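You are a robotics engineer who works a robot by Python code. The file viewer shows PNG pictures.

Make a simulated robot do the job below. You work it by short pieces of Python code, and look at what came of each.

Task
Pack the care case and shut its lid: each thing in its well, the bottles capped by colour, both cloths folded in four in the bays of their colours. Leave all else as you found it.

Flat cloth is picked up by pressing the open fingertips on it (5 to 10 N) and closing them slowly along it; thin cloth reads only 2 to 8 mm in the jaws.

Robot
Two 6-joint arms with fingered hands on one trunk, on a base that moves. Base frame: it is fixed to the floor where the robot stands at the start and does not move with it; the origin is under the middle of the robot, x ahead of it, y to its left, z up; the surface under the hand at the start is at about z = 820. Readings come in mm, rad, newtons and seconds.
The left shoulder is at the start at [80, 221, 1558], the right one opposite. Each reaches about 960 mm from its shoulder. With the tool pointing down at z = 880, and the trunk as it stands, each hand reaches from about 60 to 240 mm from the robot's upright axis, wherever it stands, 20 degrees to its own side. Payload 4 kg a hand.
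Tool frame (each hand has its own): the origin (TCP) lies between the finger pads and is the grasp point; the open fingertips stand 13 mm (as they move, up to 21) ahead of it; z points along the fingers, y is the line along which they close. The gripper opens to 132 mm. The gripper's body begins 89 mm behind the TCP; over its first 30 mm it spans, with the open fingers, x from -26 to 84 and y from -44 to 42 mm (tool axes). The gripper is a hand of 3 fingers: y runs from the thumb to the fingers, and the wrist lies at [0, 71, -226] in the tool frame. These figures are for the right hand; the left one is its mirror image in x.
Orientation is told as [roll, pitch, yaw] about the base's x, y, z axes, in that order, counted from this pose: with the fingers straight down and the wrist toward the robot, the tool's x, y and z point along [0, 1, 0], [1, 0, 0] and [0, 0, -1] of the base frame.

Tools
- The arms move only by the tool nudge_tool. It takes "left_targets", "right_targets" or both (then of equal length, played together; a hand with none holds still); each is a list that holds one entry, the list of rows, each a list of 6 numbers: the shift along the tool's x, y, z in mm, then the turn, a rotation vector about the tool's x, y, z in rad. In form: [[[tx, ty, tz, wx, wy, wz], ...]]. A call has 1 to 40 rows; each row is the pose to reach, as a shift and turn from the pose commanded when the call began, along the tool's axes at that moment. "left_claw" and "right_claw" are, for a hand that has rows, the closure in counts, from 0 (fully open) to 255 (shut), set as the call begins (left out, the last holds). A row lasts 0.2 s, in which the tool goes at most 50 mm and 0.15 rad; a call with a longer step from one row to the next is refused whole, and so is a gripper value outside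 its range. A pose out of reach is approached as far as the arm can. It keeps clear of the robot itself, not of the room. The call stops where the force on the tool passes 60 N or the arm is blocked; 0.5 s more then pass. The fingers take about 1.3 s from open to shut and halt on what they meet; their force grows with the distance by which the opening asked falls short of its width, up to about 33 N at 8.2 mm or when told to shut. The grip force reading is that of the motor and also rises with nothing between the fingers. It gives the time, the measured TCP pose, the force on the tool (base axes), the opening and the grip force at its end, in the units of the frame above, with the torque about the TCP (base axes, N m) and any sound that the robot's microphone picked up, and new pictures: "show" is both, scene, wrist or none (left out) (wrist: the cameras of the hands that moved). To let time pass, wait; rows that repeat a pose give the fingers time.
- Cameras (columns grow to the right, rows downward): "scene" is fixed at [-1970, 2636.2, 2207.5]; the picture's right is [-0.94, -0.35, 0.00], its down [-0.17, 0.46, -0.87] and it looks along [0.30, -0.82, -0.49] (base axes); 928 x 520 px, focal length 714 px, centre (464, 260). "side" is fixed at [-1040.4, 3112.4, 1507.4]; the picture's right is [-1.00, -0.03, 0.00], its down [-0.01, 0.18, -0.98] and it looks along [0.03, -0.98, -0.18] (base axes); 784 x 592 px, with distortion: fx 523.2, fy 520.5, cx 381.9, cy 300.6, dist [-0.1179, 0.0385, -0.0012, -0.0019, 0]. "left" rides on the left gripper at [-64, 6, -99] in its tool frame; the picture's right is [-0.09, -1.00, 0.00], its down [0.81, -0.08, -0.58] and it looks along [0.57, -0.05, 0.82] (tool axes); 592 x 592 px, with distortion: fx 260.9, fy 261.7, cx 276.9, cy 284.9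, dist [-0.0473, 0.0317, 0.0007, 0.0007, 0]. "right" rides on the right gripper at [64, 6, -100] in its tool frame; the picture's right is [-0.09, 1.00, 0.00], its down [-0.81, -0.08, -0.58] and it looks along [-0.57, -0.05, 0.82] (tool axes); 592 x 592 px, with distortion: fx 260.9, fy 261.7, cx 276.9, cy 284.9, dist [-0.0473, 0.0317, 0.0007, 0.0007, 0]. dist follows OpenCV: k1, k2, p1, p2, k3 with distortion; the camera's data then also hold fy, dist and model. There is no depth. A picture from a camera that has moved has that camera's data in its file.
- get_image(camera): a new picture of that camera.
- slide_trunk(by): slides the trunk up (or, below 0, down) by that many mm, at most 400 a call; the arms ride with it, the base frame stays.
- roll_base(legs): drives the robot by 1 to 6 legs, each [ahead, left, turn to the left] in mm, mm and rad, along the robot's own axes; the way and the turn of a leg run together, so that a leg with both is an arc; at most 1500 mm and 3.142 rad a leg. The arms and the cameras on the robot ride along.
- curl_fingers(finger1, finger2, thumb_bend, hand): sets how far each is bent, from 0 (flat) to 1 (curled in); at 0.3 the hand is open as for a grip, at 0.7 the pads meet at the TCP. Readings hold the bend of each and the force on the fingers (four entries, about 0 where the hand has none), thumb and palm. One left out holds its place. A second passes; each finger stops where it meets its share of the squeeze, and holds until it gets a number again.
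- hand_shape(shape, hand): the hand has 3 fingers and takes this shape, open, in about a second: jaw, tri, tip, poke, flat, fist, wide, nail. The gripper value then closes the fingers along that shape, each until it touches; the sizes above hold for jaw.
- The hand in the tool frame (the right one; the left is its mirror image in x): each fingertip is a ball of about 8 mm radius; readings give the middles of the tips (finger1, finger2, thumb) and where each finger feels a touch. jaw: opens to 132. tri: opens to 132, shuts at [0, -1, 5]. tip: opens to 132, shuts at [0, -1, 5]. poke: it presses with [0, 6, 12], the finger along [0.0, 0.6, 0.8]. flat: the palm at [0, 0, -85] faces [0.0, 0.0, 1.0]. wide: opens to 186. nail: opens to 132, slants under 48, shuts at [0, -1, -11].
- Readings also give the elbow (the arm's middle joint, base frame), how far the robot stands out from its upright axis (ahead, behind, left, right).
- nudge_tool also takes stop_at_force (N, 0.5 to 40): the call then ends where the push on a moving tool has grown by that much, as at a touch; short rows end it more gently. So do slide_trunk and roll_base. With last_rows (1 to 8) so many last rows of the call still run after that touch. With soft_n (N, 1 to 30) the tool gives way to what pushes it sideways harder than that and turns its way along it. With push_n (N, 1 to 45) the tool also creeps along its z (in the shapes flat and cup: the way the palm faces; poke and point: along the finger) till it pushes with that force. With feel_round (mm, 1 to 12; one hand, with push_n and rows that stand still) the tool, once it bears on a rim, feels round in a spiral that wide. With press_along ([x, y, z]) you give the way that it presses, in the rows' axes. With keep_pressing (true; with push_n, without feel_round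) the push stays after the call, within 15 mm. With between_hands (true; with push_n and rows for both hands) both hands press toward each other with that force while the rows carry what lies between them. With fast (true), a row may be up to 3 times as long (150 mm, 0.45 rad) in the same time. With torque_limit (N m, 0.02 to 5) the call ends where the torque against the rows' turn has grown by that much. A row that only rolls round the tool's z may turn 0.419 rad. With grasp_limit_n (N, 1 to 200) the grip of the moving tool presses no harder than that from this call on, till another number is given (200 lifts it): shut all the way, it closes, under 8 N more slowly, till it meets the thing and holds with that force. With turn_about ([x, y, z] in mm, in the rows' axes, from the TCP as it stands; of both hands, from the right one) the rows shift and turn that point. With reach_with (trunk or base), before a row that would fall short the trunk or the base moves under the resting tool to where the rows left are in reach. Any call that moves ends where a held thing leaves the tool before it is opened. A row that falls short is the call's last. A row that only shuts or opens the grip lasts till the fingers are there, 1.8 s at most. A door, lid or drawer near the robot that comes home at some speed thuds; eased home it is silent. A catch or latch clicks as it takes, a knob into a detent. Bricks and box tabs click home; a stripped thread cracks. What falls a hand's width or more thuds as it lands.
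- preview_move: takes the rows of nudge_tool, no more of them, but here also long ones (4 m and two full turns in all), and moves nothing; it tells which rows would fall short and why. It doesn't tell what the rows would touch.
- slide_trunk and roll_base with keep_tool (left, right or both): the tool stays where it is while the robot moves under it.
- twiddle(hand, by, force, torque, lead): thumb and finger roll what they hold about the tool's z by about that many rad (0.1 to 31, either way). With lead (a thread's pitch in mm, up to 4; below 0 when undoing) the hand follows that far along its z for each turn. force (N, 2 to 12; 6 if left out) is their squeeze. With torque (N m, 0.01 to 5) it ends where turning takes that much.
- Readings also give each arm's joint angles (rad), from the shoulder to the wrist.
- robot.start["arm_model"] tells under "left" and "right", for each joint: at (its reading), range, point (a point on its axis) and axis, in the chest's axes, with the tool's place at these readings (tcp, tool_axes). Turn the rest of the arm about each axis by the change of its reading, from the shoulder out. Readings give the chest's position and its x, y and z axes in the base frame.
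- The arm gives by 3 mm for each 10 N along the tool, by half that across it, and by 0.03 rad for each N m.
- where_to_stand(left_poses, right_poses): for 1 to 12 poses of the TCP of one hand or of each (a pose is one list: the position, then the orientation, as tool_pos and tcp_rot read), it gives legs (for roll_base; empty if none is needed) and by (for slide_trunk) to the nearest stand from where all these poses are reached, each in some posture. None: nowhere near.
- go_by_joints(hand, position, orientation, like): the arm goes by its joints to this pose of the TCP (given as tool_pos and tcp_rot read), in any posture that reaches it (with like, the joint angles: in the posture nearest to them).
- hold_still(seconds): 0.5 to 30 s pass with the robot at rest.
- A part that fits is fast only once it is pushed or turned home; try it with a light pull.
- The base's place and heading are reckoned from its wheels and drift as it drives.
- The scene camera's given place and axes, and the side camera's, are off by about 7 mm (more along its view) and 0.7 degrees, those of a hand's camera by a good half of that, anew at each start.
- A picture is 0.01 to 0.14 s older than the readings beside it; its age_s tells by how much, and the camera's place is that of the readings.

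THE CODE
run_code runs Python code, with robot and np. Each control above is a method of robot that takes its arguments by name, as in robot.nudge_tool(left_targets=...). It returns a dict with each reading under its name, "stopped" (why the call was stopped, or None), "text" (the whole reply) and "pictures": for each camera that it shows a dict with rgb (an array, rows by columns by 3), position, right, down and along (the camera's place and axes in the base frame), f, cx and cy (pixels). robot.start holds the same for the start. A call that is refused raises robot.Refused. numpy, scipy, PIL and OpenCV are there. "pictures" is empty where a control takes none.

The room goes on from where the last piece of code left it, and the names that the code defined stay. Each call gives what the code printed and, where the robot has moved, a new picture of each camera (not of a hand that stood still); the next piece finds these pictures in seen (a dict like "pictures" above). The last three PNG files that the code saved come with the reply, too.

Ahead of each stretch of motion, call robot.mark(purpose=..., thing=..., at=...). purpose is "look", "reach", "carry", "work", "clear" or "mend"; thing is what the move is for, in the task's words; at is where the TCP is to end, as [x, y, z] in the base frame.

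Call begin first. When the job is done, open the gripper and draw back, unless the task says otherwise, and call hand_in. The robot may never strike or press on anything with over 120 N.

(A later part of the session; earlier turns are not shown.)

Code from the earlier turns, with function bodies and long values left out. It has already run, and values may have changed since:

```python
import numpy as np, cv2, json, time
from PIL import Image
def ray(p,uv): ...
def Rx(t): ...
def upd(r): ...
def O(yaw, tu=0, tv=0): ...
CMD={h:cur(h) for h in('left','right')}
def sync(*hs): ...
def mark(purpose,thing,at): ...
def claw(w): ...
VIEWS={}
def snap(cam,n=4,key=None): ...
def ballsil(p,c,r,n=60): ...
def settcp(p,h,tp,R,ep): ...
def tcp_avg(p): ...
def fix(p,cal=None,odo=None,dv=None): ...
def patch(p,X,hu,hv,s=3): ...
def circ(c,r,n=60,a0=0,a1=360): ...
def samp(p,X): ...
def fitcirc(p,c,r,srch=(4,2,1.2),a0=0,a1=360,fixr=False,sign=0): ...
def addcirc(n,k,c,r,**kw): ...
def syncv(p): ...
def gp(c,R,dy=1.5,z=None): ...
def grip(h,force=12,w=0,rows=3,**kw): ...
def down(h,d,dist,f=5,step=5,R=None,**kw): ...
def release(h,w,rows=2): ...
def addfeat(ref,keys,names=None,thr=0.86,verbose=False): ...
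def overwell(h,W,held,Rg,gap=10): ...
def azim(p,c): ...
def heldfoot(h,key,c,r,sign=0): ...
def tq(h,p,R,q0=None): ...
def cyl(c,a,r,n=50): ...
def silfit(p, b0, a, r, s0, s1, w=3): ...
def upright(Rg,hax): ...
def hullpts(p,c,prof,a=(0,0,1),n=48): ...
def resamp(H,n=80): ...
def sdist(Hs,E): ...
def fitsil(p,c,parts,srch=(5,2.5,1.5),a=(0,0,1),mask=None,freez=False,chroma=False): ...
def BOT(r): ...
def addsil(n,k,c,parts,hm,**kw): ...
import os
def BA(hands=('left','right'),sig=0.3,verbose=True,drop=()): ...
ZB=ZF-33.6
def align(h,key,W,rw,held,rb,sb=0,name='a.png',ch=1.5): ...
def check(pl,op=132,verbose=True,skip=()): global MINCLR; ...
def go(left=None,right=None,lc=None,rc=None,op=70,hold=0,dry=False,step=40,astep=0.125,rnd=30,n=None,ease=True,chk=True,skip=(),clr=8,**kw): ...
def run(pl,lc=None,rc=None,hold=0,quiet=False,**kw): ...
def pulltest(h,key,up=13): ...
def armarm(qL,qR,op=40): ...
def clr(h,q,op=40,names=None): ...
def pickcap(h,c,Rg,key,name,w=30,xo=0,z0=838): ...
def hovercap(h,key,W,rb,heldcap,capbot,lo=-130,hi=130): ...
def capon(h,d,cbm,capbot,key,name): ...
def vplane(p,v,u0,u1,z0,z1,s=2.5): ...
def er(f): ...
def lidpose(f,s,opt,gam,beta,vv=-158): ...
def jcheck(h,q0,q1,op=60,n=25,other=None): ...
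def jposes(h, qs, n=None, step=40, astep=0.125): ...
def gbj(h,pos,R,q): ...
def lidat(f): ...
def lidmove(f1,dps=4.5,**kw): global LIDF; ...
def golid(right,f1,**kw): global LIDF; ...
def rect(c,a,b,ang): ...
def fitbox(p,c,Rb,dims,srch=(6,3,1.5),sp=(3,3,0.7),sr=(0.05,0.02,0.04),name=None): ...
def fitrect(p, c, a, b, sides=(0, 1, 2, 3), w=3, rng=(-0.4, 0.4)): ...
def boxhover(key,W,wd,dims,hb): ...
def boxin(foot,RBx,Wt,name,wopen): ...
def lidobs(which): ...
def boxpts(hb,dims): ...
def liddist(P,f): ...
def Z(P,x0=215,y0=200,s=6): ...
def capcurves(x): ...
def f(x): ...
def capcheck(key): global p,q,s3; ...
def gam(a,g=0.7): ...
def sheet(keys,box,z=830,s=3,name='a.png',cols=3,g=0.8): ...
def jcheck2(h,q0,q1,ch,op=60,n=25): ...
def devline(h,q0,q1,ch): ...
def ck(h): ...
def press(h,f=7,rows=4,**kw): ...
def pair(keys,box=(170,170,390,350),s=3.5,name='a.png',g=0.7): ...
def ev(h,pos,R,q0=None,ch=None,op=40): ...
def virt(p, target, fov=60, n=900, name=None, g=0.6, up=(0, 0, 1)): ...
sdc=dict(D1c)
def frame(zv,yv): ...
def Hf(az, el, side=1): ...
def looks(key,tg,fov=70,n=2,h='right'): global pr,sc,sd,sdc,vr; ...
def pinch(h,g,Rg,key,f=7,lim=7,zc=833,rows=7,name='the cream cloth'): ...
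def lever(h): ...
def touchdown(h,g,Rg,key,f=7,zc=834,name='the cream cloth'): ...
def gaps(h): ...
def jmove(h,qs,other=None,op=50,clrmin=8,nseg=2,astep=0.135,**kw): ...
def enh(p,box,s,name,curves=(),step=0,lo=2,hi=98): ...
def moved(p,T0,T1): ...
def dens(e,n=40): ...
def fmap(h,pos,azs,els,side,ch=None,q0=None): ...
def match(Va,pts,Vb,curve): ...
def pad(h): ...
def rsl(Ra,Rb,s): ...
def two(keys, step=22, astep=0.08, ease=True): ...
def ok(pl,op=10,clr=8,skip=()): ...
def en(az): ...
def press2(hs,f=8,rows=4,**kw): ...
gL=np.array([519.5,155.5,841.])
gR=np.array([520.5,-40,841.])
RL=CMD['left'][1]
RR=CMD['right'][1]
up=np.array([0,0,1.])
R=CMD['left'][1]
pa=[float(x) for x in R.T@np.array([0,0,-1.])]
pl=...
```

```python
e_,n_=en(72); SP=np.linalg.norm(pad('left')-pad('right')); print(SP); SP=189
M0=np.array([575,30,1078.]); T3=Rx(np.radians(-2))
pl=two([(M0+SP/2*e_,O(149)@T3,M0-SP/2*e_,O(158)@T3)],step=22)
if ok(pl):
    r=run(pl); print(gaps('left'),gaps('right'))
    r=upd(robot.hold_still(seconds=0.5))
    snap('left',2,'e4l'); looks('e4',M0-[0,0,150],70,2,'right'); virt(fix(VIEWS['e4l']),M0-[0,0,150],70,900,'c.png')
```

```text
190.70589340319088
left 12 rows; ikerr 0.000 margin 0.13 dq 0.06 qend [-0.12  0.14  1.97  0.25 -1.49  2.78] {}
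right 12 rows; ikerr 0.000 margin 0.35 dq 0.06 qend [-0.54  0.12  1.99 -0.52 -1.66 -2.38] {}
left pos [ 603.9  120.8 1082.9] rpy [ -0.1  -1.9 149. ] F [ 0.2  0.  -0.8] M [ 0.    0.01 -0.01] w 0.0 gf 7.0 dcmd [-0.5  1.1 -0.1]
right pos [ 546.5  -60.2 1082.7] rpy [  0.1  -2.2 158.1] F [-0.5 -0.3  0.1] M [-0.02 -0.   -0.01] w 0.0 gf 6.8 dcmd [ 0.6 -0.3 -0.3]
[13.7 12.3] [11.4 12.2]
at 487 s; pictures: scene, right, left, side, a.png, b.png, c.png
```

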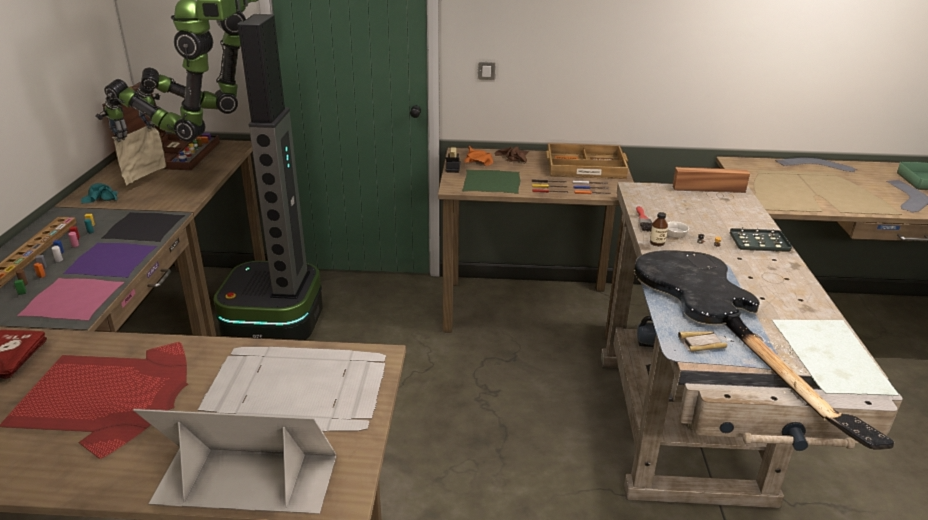

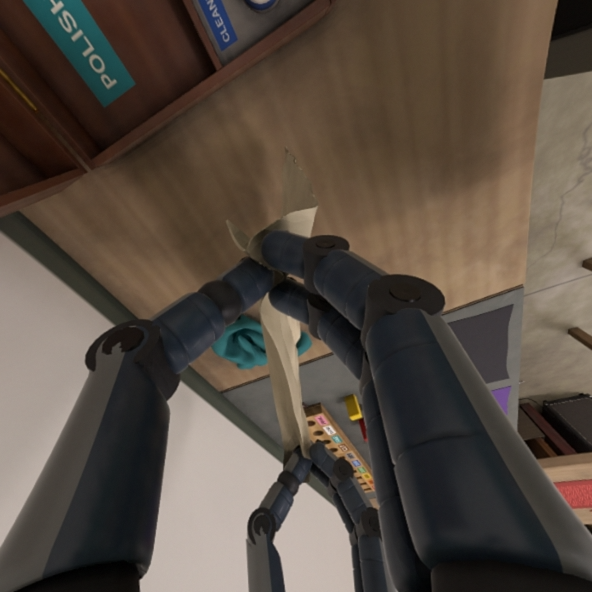

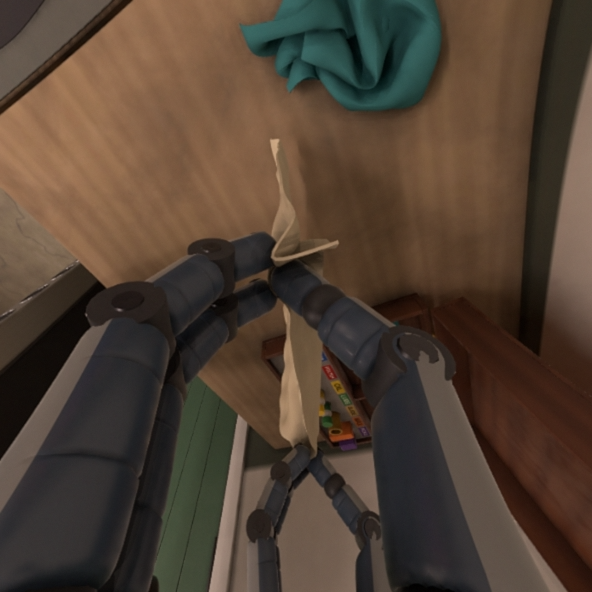

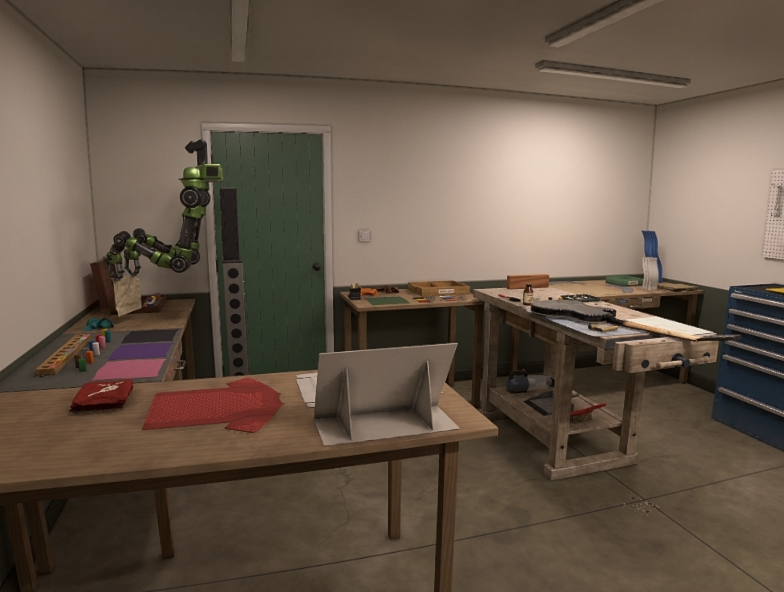

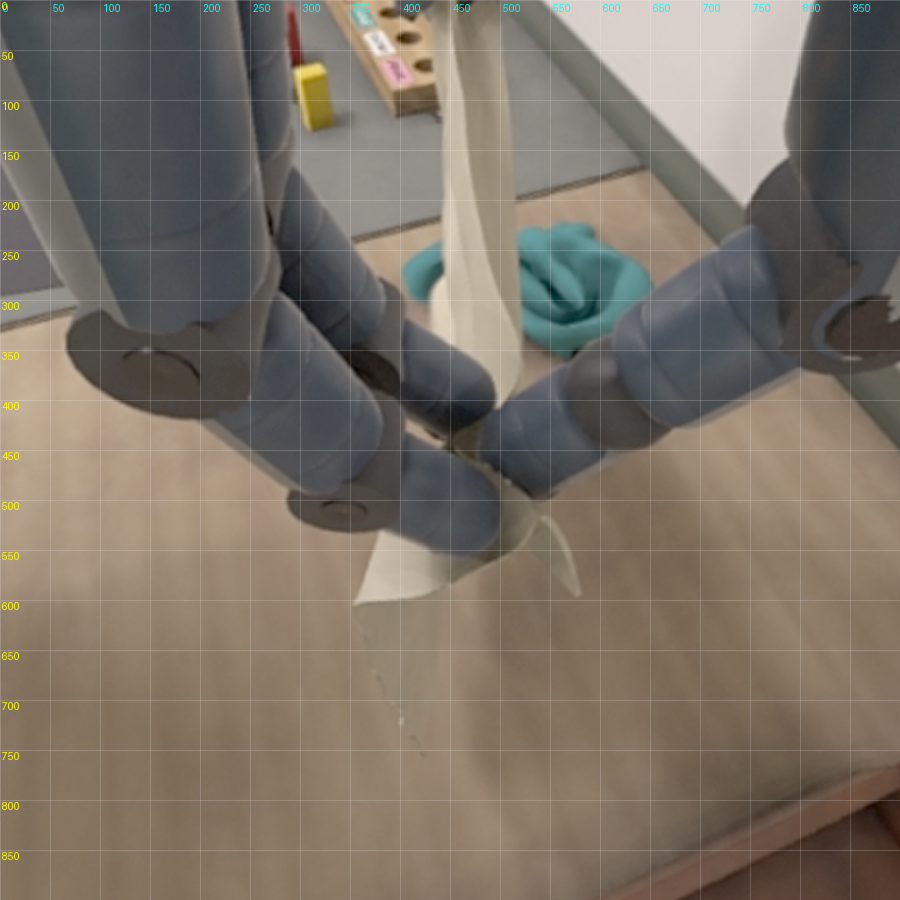

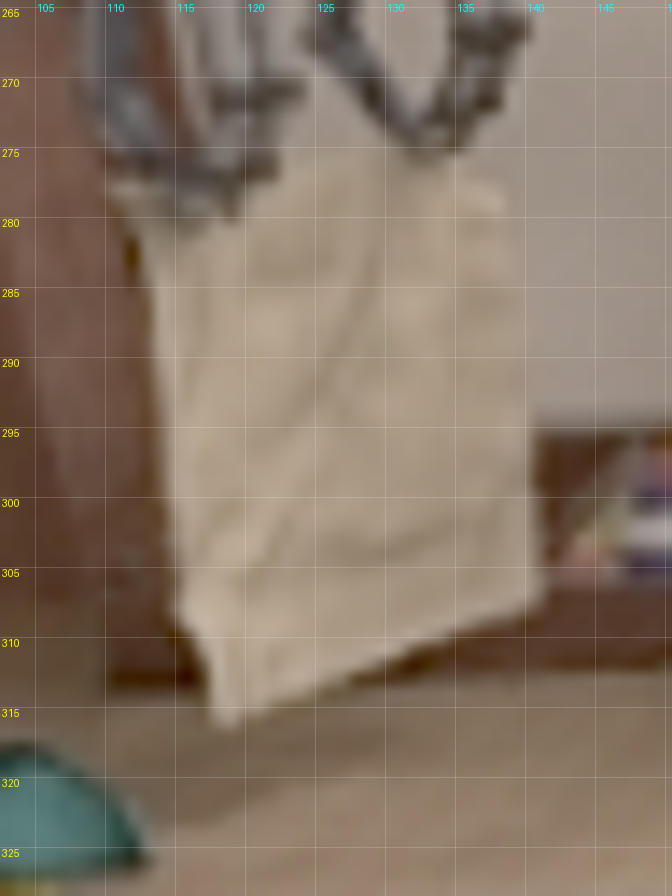

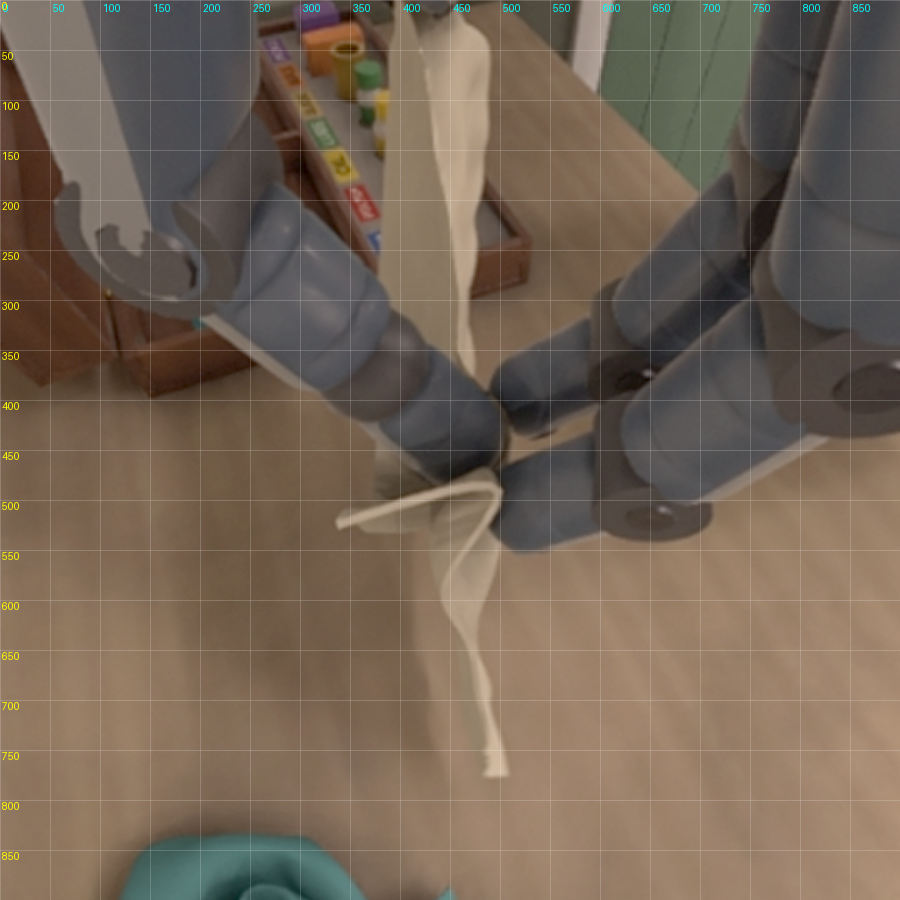

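```python
def onplane(v,uv,p0,nrm):
    d=ray(v,np.array(uv,float))[0]; return v['position']+d*((p0-v['position'])@nrm/(d@nrm))
for uv in[(118.5,316),(141,307.5),(116.5,278.5),(132.5,274.5)]: print(onplane(sdc,uv,M0,n_).round())
RL=O(150)@T3; RR=O(159)@T3
def KM(s,h,base=M0,RL_=None,RR_=None,sp=None):
    m=np.r_[(base-s*n_)[:2],ZB+h]; sp=sp or SP
    return (m+sp/2*e_,RL if RL_ is None else RL_,m-sp/2*e_,RR if RR_ is None else RR_)
pl=two([KM(18,226),KM(75,168),KM(128,118),KM(168,82)],step=17)
if ok(pl):
    r=run(pl); print(gaps('left'),gaps('right'))
    snap('left',2,'e5l'); snap('right',2,'e5r')
    sheet(['e5l','e5r'],(360,680,-130,220),z=824,s=2.2,name='a.png',cols=2)
```

```text
[608. 133. 866.]
[ 526. -122.  861.]
[ 603.  117. 1082.]
[ 547.  -57. 1079.]
left 17 rows; ikerr 0.000 margin 0.22 dq 0.04 qend [ 0.01 -0.38  1.94  0.38 -1.01  2.5 ] {}
right 17 rows; ikerr 0.000 margin 0.36 dq 0.05 qend [-0.97 -0.19  1.79 -0.64 -1.45 -1.78] {}
left pos [445.9 172.8 905.2] rpy [  0.2  -2.  149.9] F [ 0.1 -0.3  0.3] M [-0.03 -0.02  0.  ] w 0.0 gf 7.2 dcmd [1.3 1.1 0.1]
right pos [387.   -8.5 905.9] rpy [ -0.3  -1.9 159. ] F [-0.1  0.1  0. ] M [-0.02  0.02 -0.03] w 0.0 gf 7.0 dcmd [ 0.8 -0.5  0.8]
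[13.7 12.3] [11.4 12.2]
at 491 s; pictures: scene, right, left, side, a.png
```

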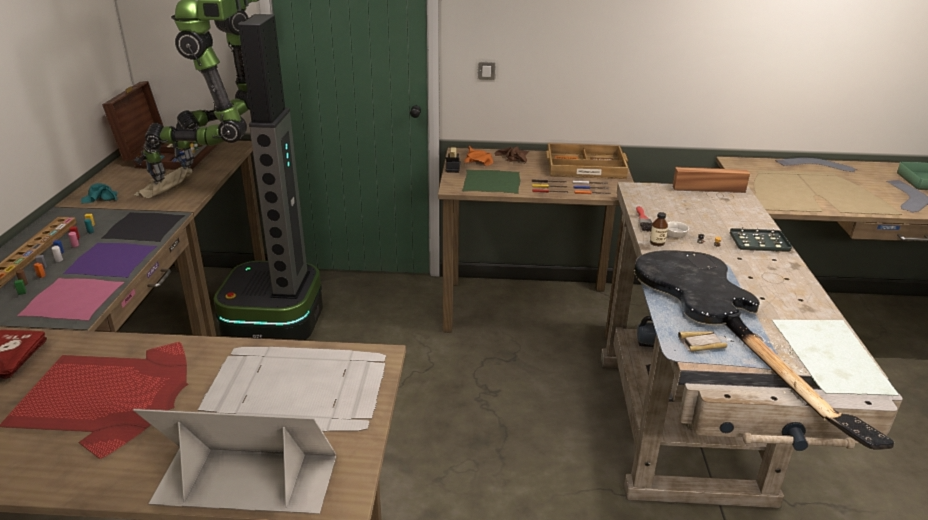

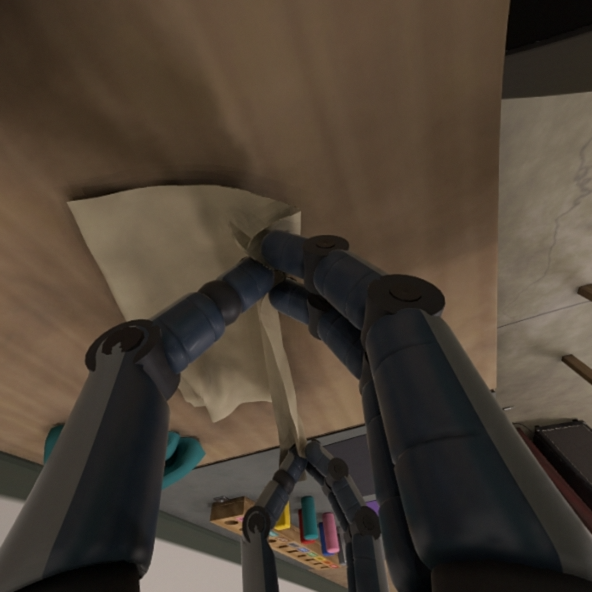

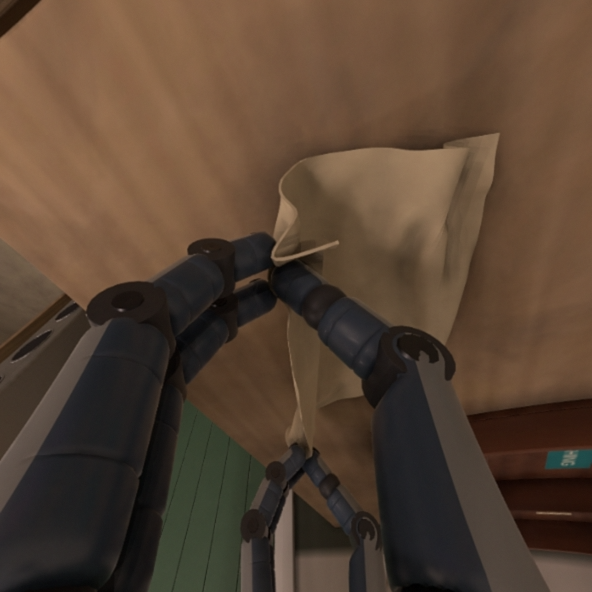

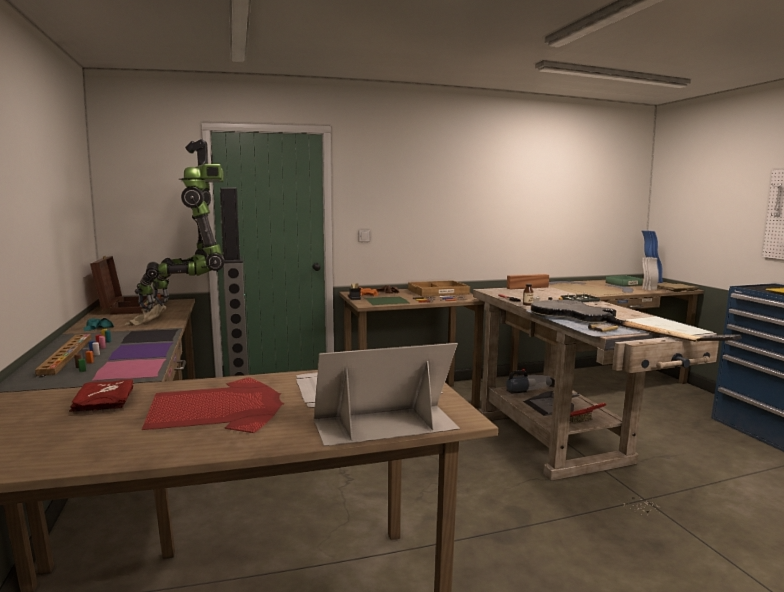

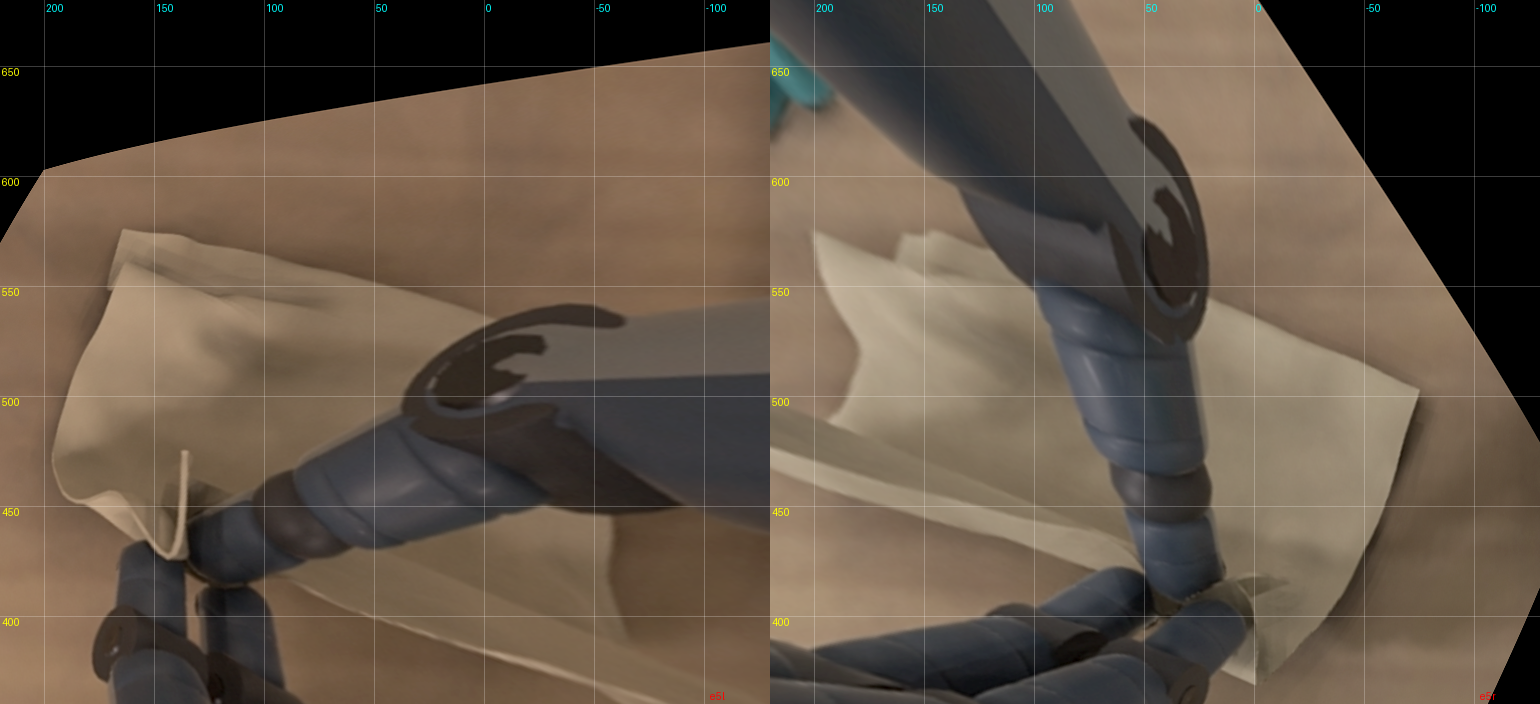

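```python
e_,n_=en(73); Mf=np.array([502.6,56,0.])
def KF(s,h,sp=191): return KM(s,h,base=Mf,sp=sp)
mark('work','the cream cloth',Mf+[0,0,842]-97*e_)
RL=O(153)@T3; RR=O(162)@T3
pl=two([KF(64,80,189),KF(34,68,190),KF(12,48),KF(1,28,192)],step=14)
if ok(pl,clr=2):
    r=run(pl); print(gaps('left'),gaps('right'))
    snap('left',2,'e6l'); snap('right',2,'e6r')
    sheet(['e6l','e6r'],(360,640,-130,220),z=824,s=2.2,name='a.png',cols=2)
```

```text
left 11 rows; ikerr 0.000 margin 0.38 dq 0.05 qend [-0.07 -0.13  1.58  0.32 -0.86  2.61] {'bench': (18, 'fing', 10)}
right 11 rows; ikerr 0.000 margin 0.57 dq 0.05 qend [-0.71 -0.06  1.51 -0.61 -1.14 -1.95] {'bench': (18, 'fing', 10)}
left pos [530.4 147.9 851.4] rpy [  0.   -1.8 152.9] F [-0.   0.3  1. ] M [-0.    0.02  0.02] w 0.0 gf 7.4 dcmd [ 0.5 -0.2  0.3]
right pos [474.4 -35.5 851.4] rpy [ -0.3  -1.8 162.1] F [ 0.4 -0.   0.4] M [ 0.   -0.02 -0.01] w 0.0 gf 7.1 dcmd [0.7 0.1 0.3]
[13.7 12.3] [11.4 12.2]
at 494 s; pictures: scene, right, left, side, a.png
```

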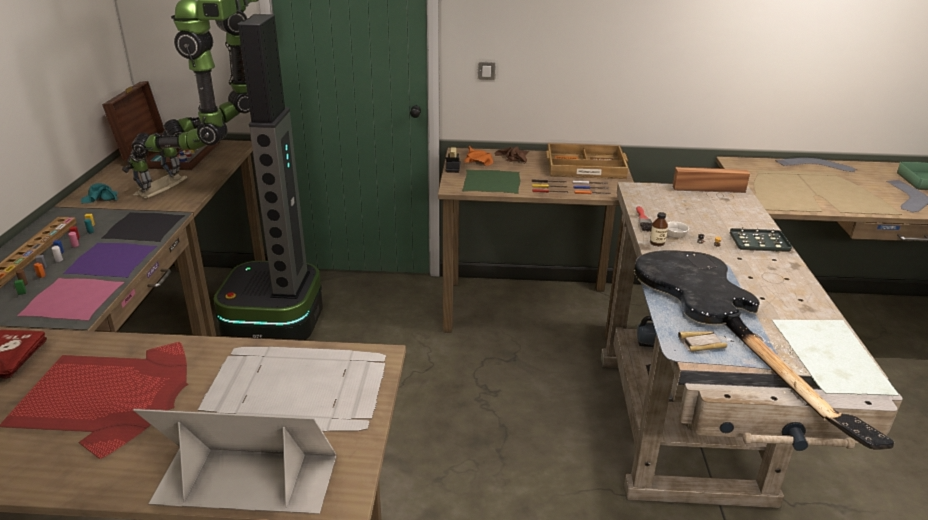

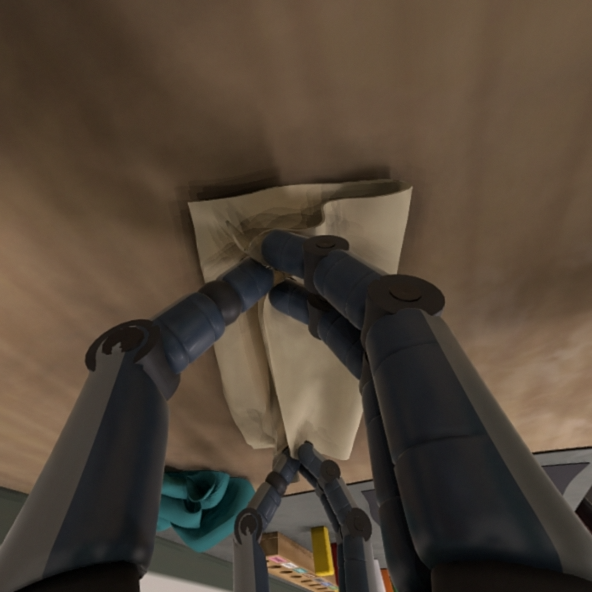

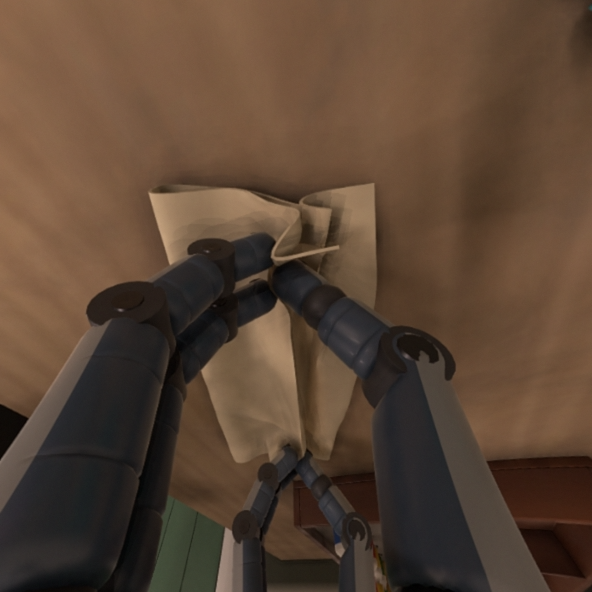

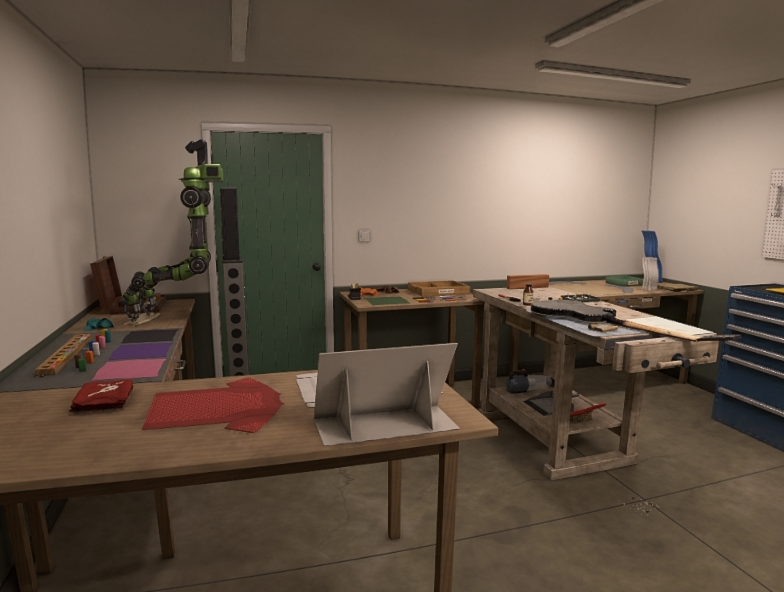

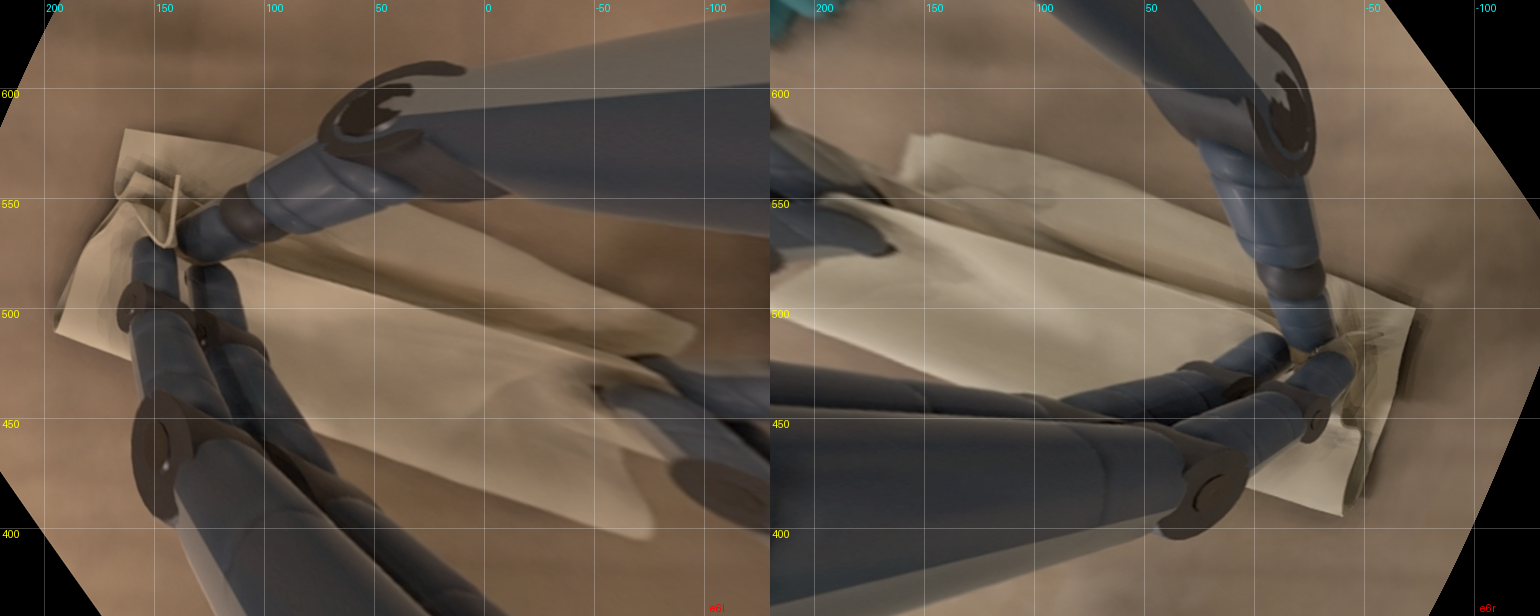

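```python
snap('left',4,'e6l'); snap('right',4,'e6r')
ims=[]
for k,tg in(('e6l',(535,170,832)),('e6r',(455,-55,832))):
    v=virt(fix(VIEWS[k]),tg,62,760,'t.png',g=0.6,up=e_*(-1 if k=='e6l' else 1)); VIEWS[k+'z']=v
    ims.append(np.clip((np.array(Image.open('t.png').convert('RGB')).astype(float)-60)*1.9,0,255).astype(np.uint8))
Image.fromarray(np.hstack(ims)).save('a.png'); os.remove('t.png')
```

```text
at 494 s; pictures: a.png
```

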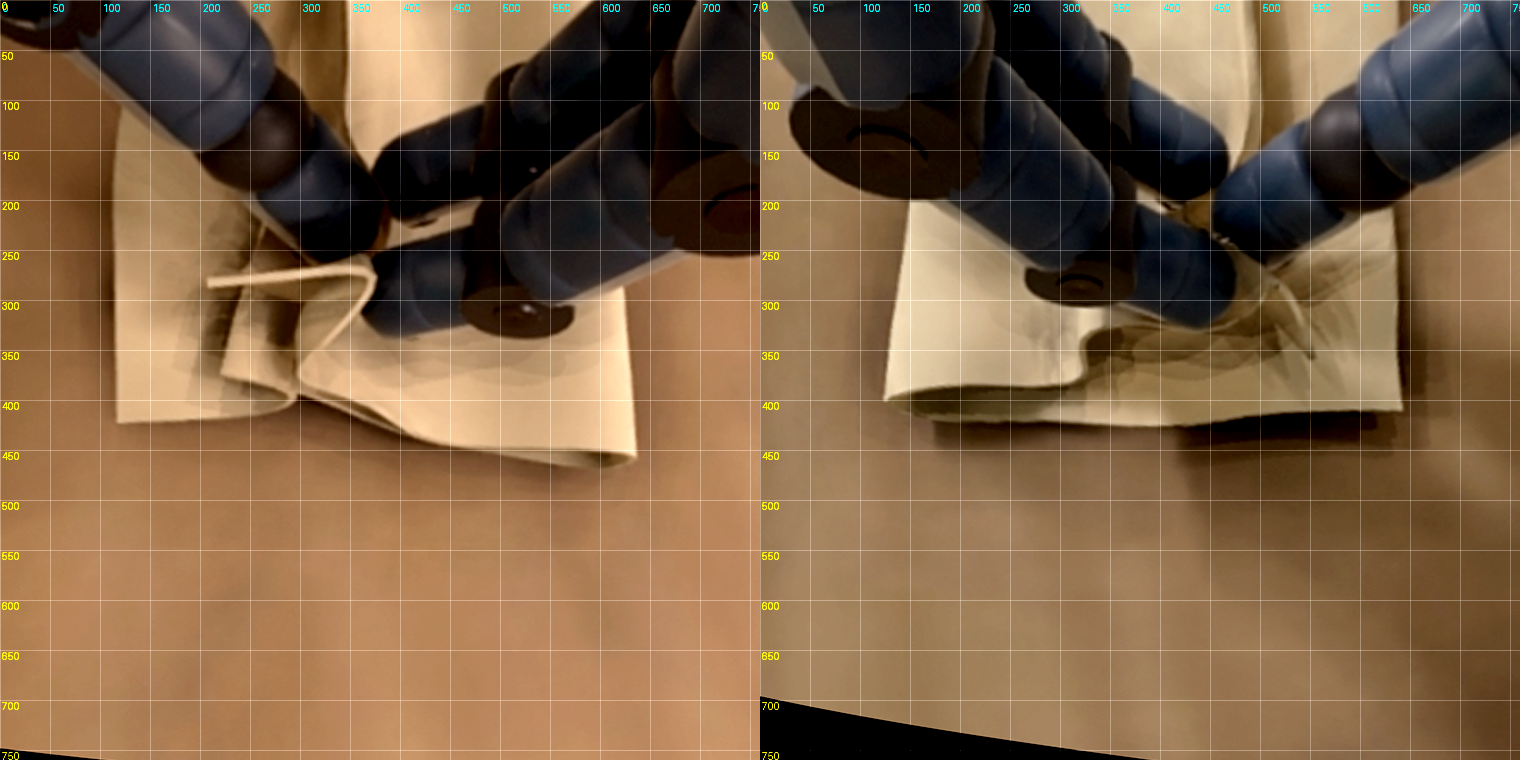

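```python
mark('work','the cream cloth',Mf+[0,0,845]-97*e_-21*n_)
pl=two([KF(30,58,190),KF(75,74,190),KF(120,66,190),KF(146,50,190)],step=20)
if ok(pl,clr=2):
    r=run(pl,quiet=True)
    snap('left',1,'e7l'); snap('right',1,'e7r')
    pl=two([KF(112,70,190),KF(74,68,190),KF(42,50,191),KF(21,28,192)],step=15)
    if ok(pl,clr=2):
        r=run(pl); print(gaps('left'),gaps('right'))
        snap('left',2,'e8l'); snap('right',2,'e8r')
        sheet(['e7l','e7r','e8l','e8r'],(320,620,-130,240),z=824,s=1.9,name='a.png',cols=2)
```

```text
left 11 rows; ikerr 0.000 margin 0.39 dq 0.07 qend [ 0.1  -0.5   1.93  0.44 -0.89  2.39] {'bench': (23, 'fing', 0)}
right 11 rows; ikerr 0.000 margin 0.56 dq 0.06 qend [-1.13 -0.21  1.72 -0.66 -1.45 -1.63] {'bench': (23, 'fing', 0)}
 arm-arm (78, 'fore', 'wrist', 10)
left 12 rows; ikerr 0.000 margin 0.41 dq 0.06 qend [-0.06 -0.18  1.63  0.33 -0.86  2.59] {'bench': (18, 'fing', 11)}
right 12 rows; ikerr 0.000 margin 0.57 dq 0.05 qend [-0.76 -0.1   1.55 -0.62 -1.17 -1.91] {'bench': (18, 'fing', 11)}
 arm-arm (78, 'fore', 'wrist', 0)
left pos [511.8 153.4 851.4] rpy [  0.1  -1.8 153. ] F [ 0.3  0.4 -0.9] M [0.01 0.01 0.  ] w 0.0 gf 7.5 dcmd [ 1.1 -0.5  0.3]
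right pos [454.1 -29.1 851.7] rpy [ -0.2  -2.1 162. ] F [ 0.7  1.  -0.1] M [-0.03 -0.01 -0.06] w 0.0 gf 6.9 dcmd [-0.5  0.6  0.6]
[13.7 12.3] [11.4 12.2]
at 500 s; pictures: scene, right, left, side, a.png
```

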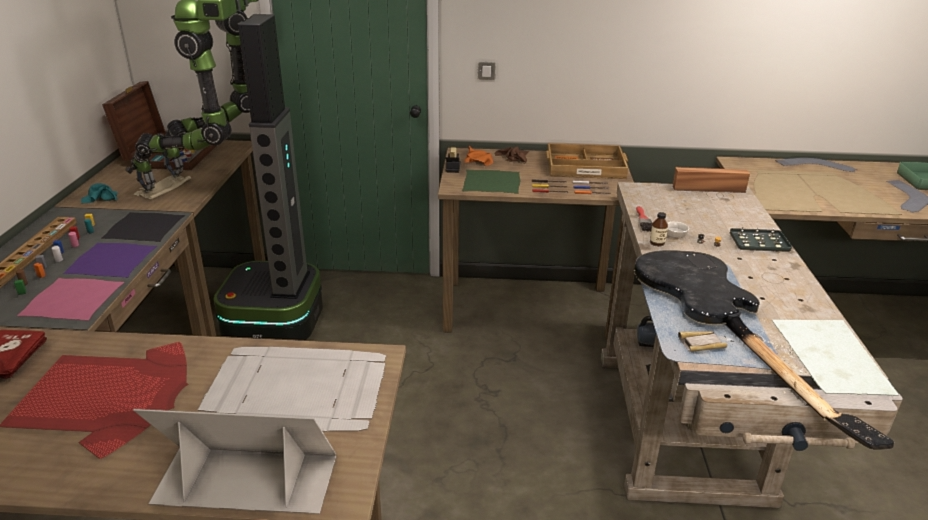

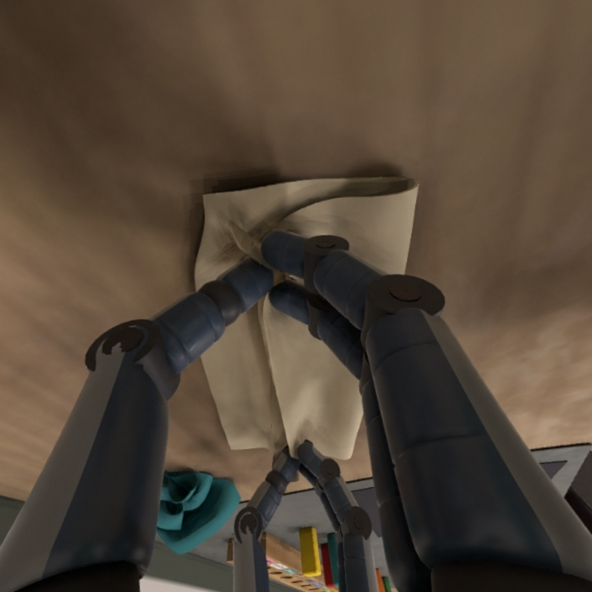

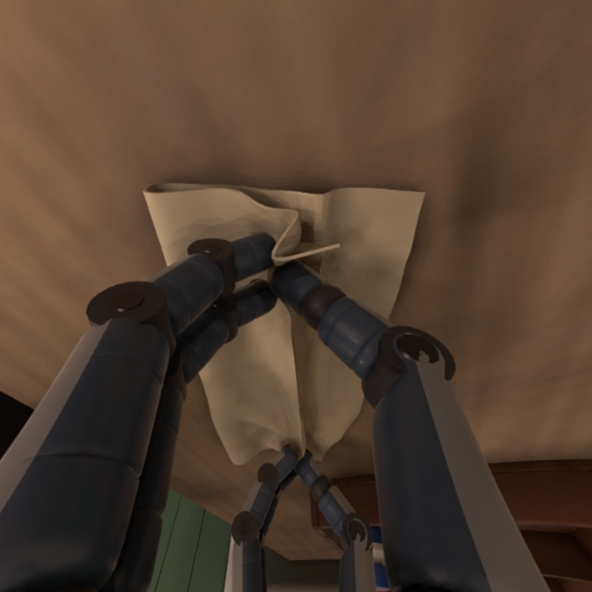

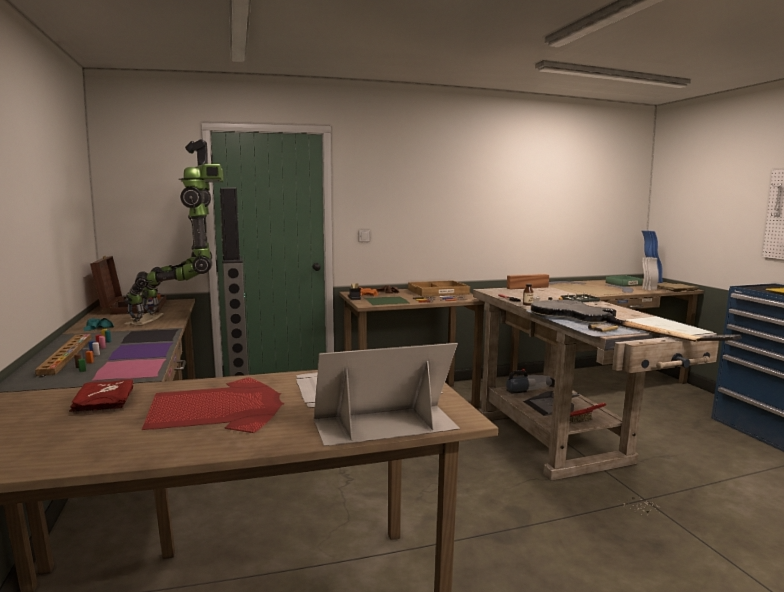

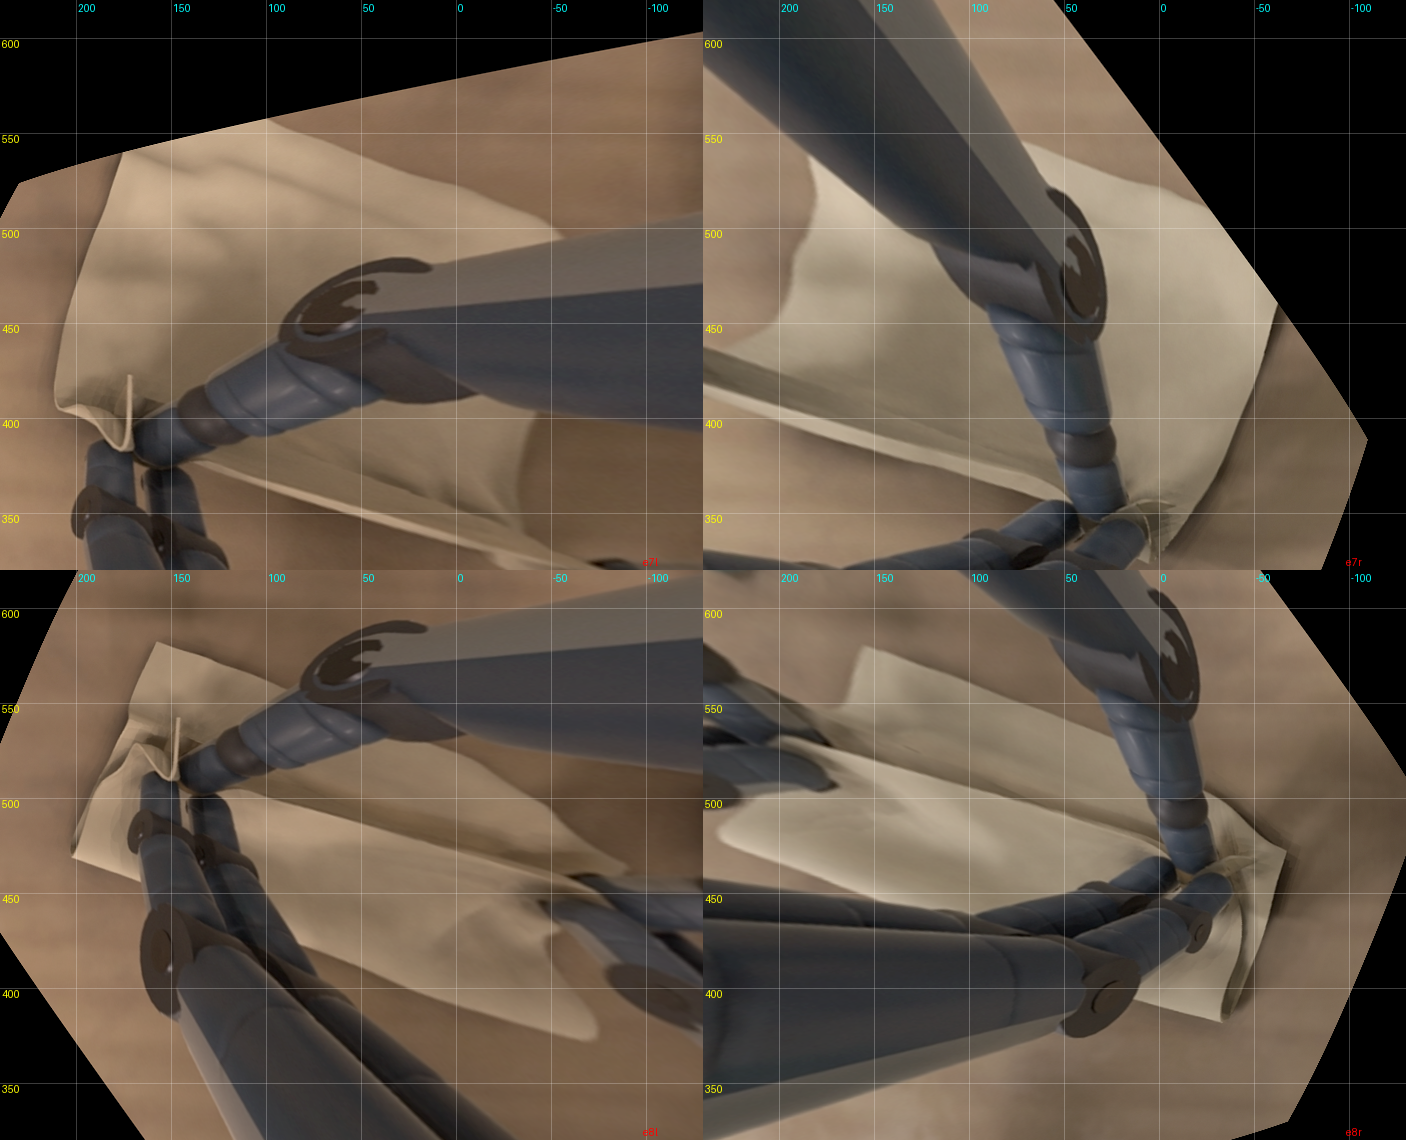

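```python
pL,RLc=CMD['left']; pR,RRc=CMD['right']
pL1=np.r_[pL[:2],841.5]+1*e_; pR1=np.r_[pR[:2],841.5]-5*n_-1*e_
mark('work','the cream cloth',pR1)
r=run({'left':[((pL+pL1)/2,RLc),(pL1,RLc)],'right':[((pR+pR1)/2,RRc),(pR1,RRc)]})
r=run({'left':[(pL1+k*n_,RLc) for k in(12,22,24,24)],'right':[(pR1,RRc)]*4},lc=claw(44),rc=claw(44))
snap('left',1,'e9l'); snap('right',1,'e9r')
mark('clear','the cream cloth',pR1+[0,0,90])
pL2=CMD['left'][0]
r=run({'left':[(pL2+[0,0,k],RLc) for k in(8,24,50,75,90)],'right':[(pR1+[0,0,k],RRc) for k in(8,24,50,75,90)]})
snap('left',2,'f0l'); snap('right',2,'f0r')
sheet(['f0l','f0r'],(340,620,-120,240),z=827,s=2.1,name='a.png',cols=2)
```

```text
left pos [511.7 155.  841.9] rpy [  0.   -1.7 153.1] F [-0.2 -0.3  2.8] M [-0.04  0.01  0.01] w 0.0 gf 7.1 dcmd [0.6 0.2 0.4]
right pos [449.5 -28.5 841.1] rpy [ -0.3  -2.  162.2] F [-0.   0.9  0.3] M [-0.02 -0.02  0.01] w 0.0 gf 7.3 dcmd [ 0.   0.7 -0.4]
left pos [533.6 146.9 842.2] rpy [  0.1  -1.9 153. ] F [-0.2  0.7  0.5] M [0.   0.   0.02] w 43.5 gf 0.1 dcmd [-0.4 -0.9  0.7]
right pos [449.2 -28.7 841.1] rpy [ -0.2  -1.9 162. ] F [ 0.3  0.1 -0.5] M [-0.03  0.01  0.04] w 44.0 gf 0.0 dcmd [-0.4  0.5 -0.4]
left pos [535.7 148.1 931.4] rpy [  0.2  -2.1 152.9] F [-0.   0.2  0.3] M [ 0.01 -0.    0.02] w 43.8 gf 0.0 dcmd [ 1.7  0.3 -0.1]
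right pos [450.3 -29.3 931.4] rpy [ -0.2  -1.9 162. ] F [-0.5  0.4  0.2] M [0.02 0.02 0.  ] w 44.1 gf 0.2 dcmd [ 0.7 -0.1 -0.1]
at 503 s; pictures: scene, right, left, side, a.png
```

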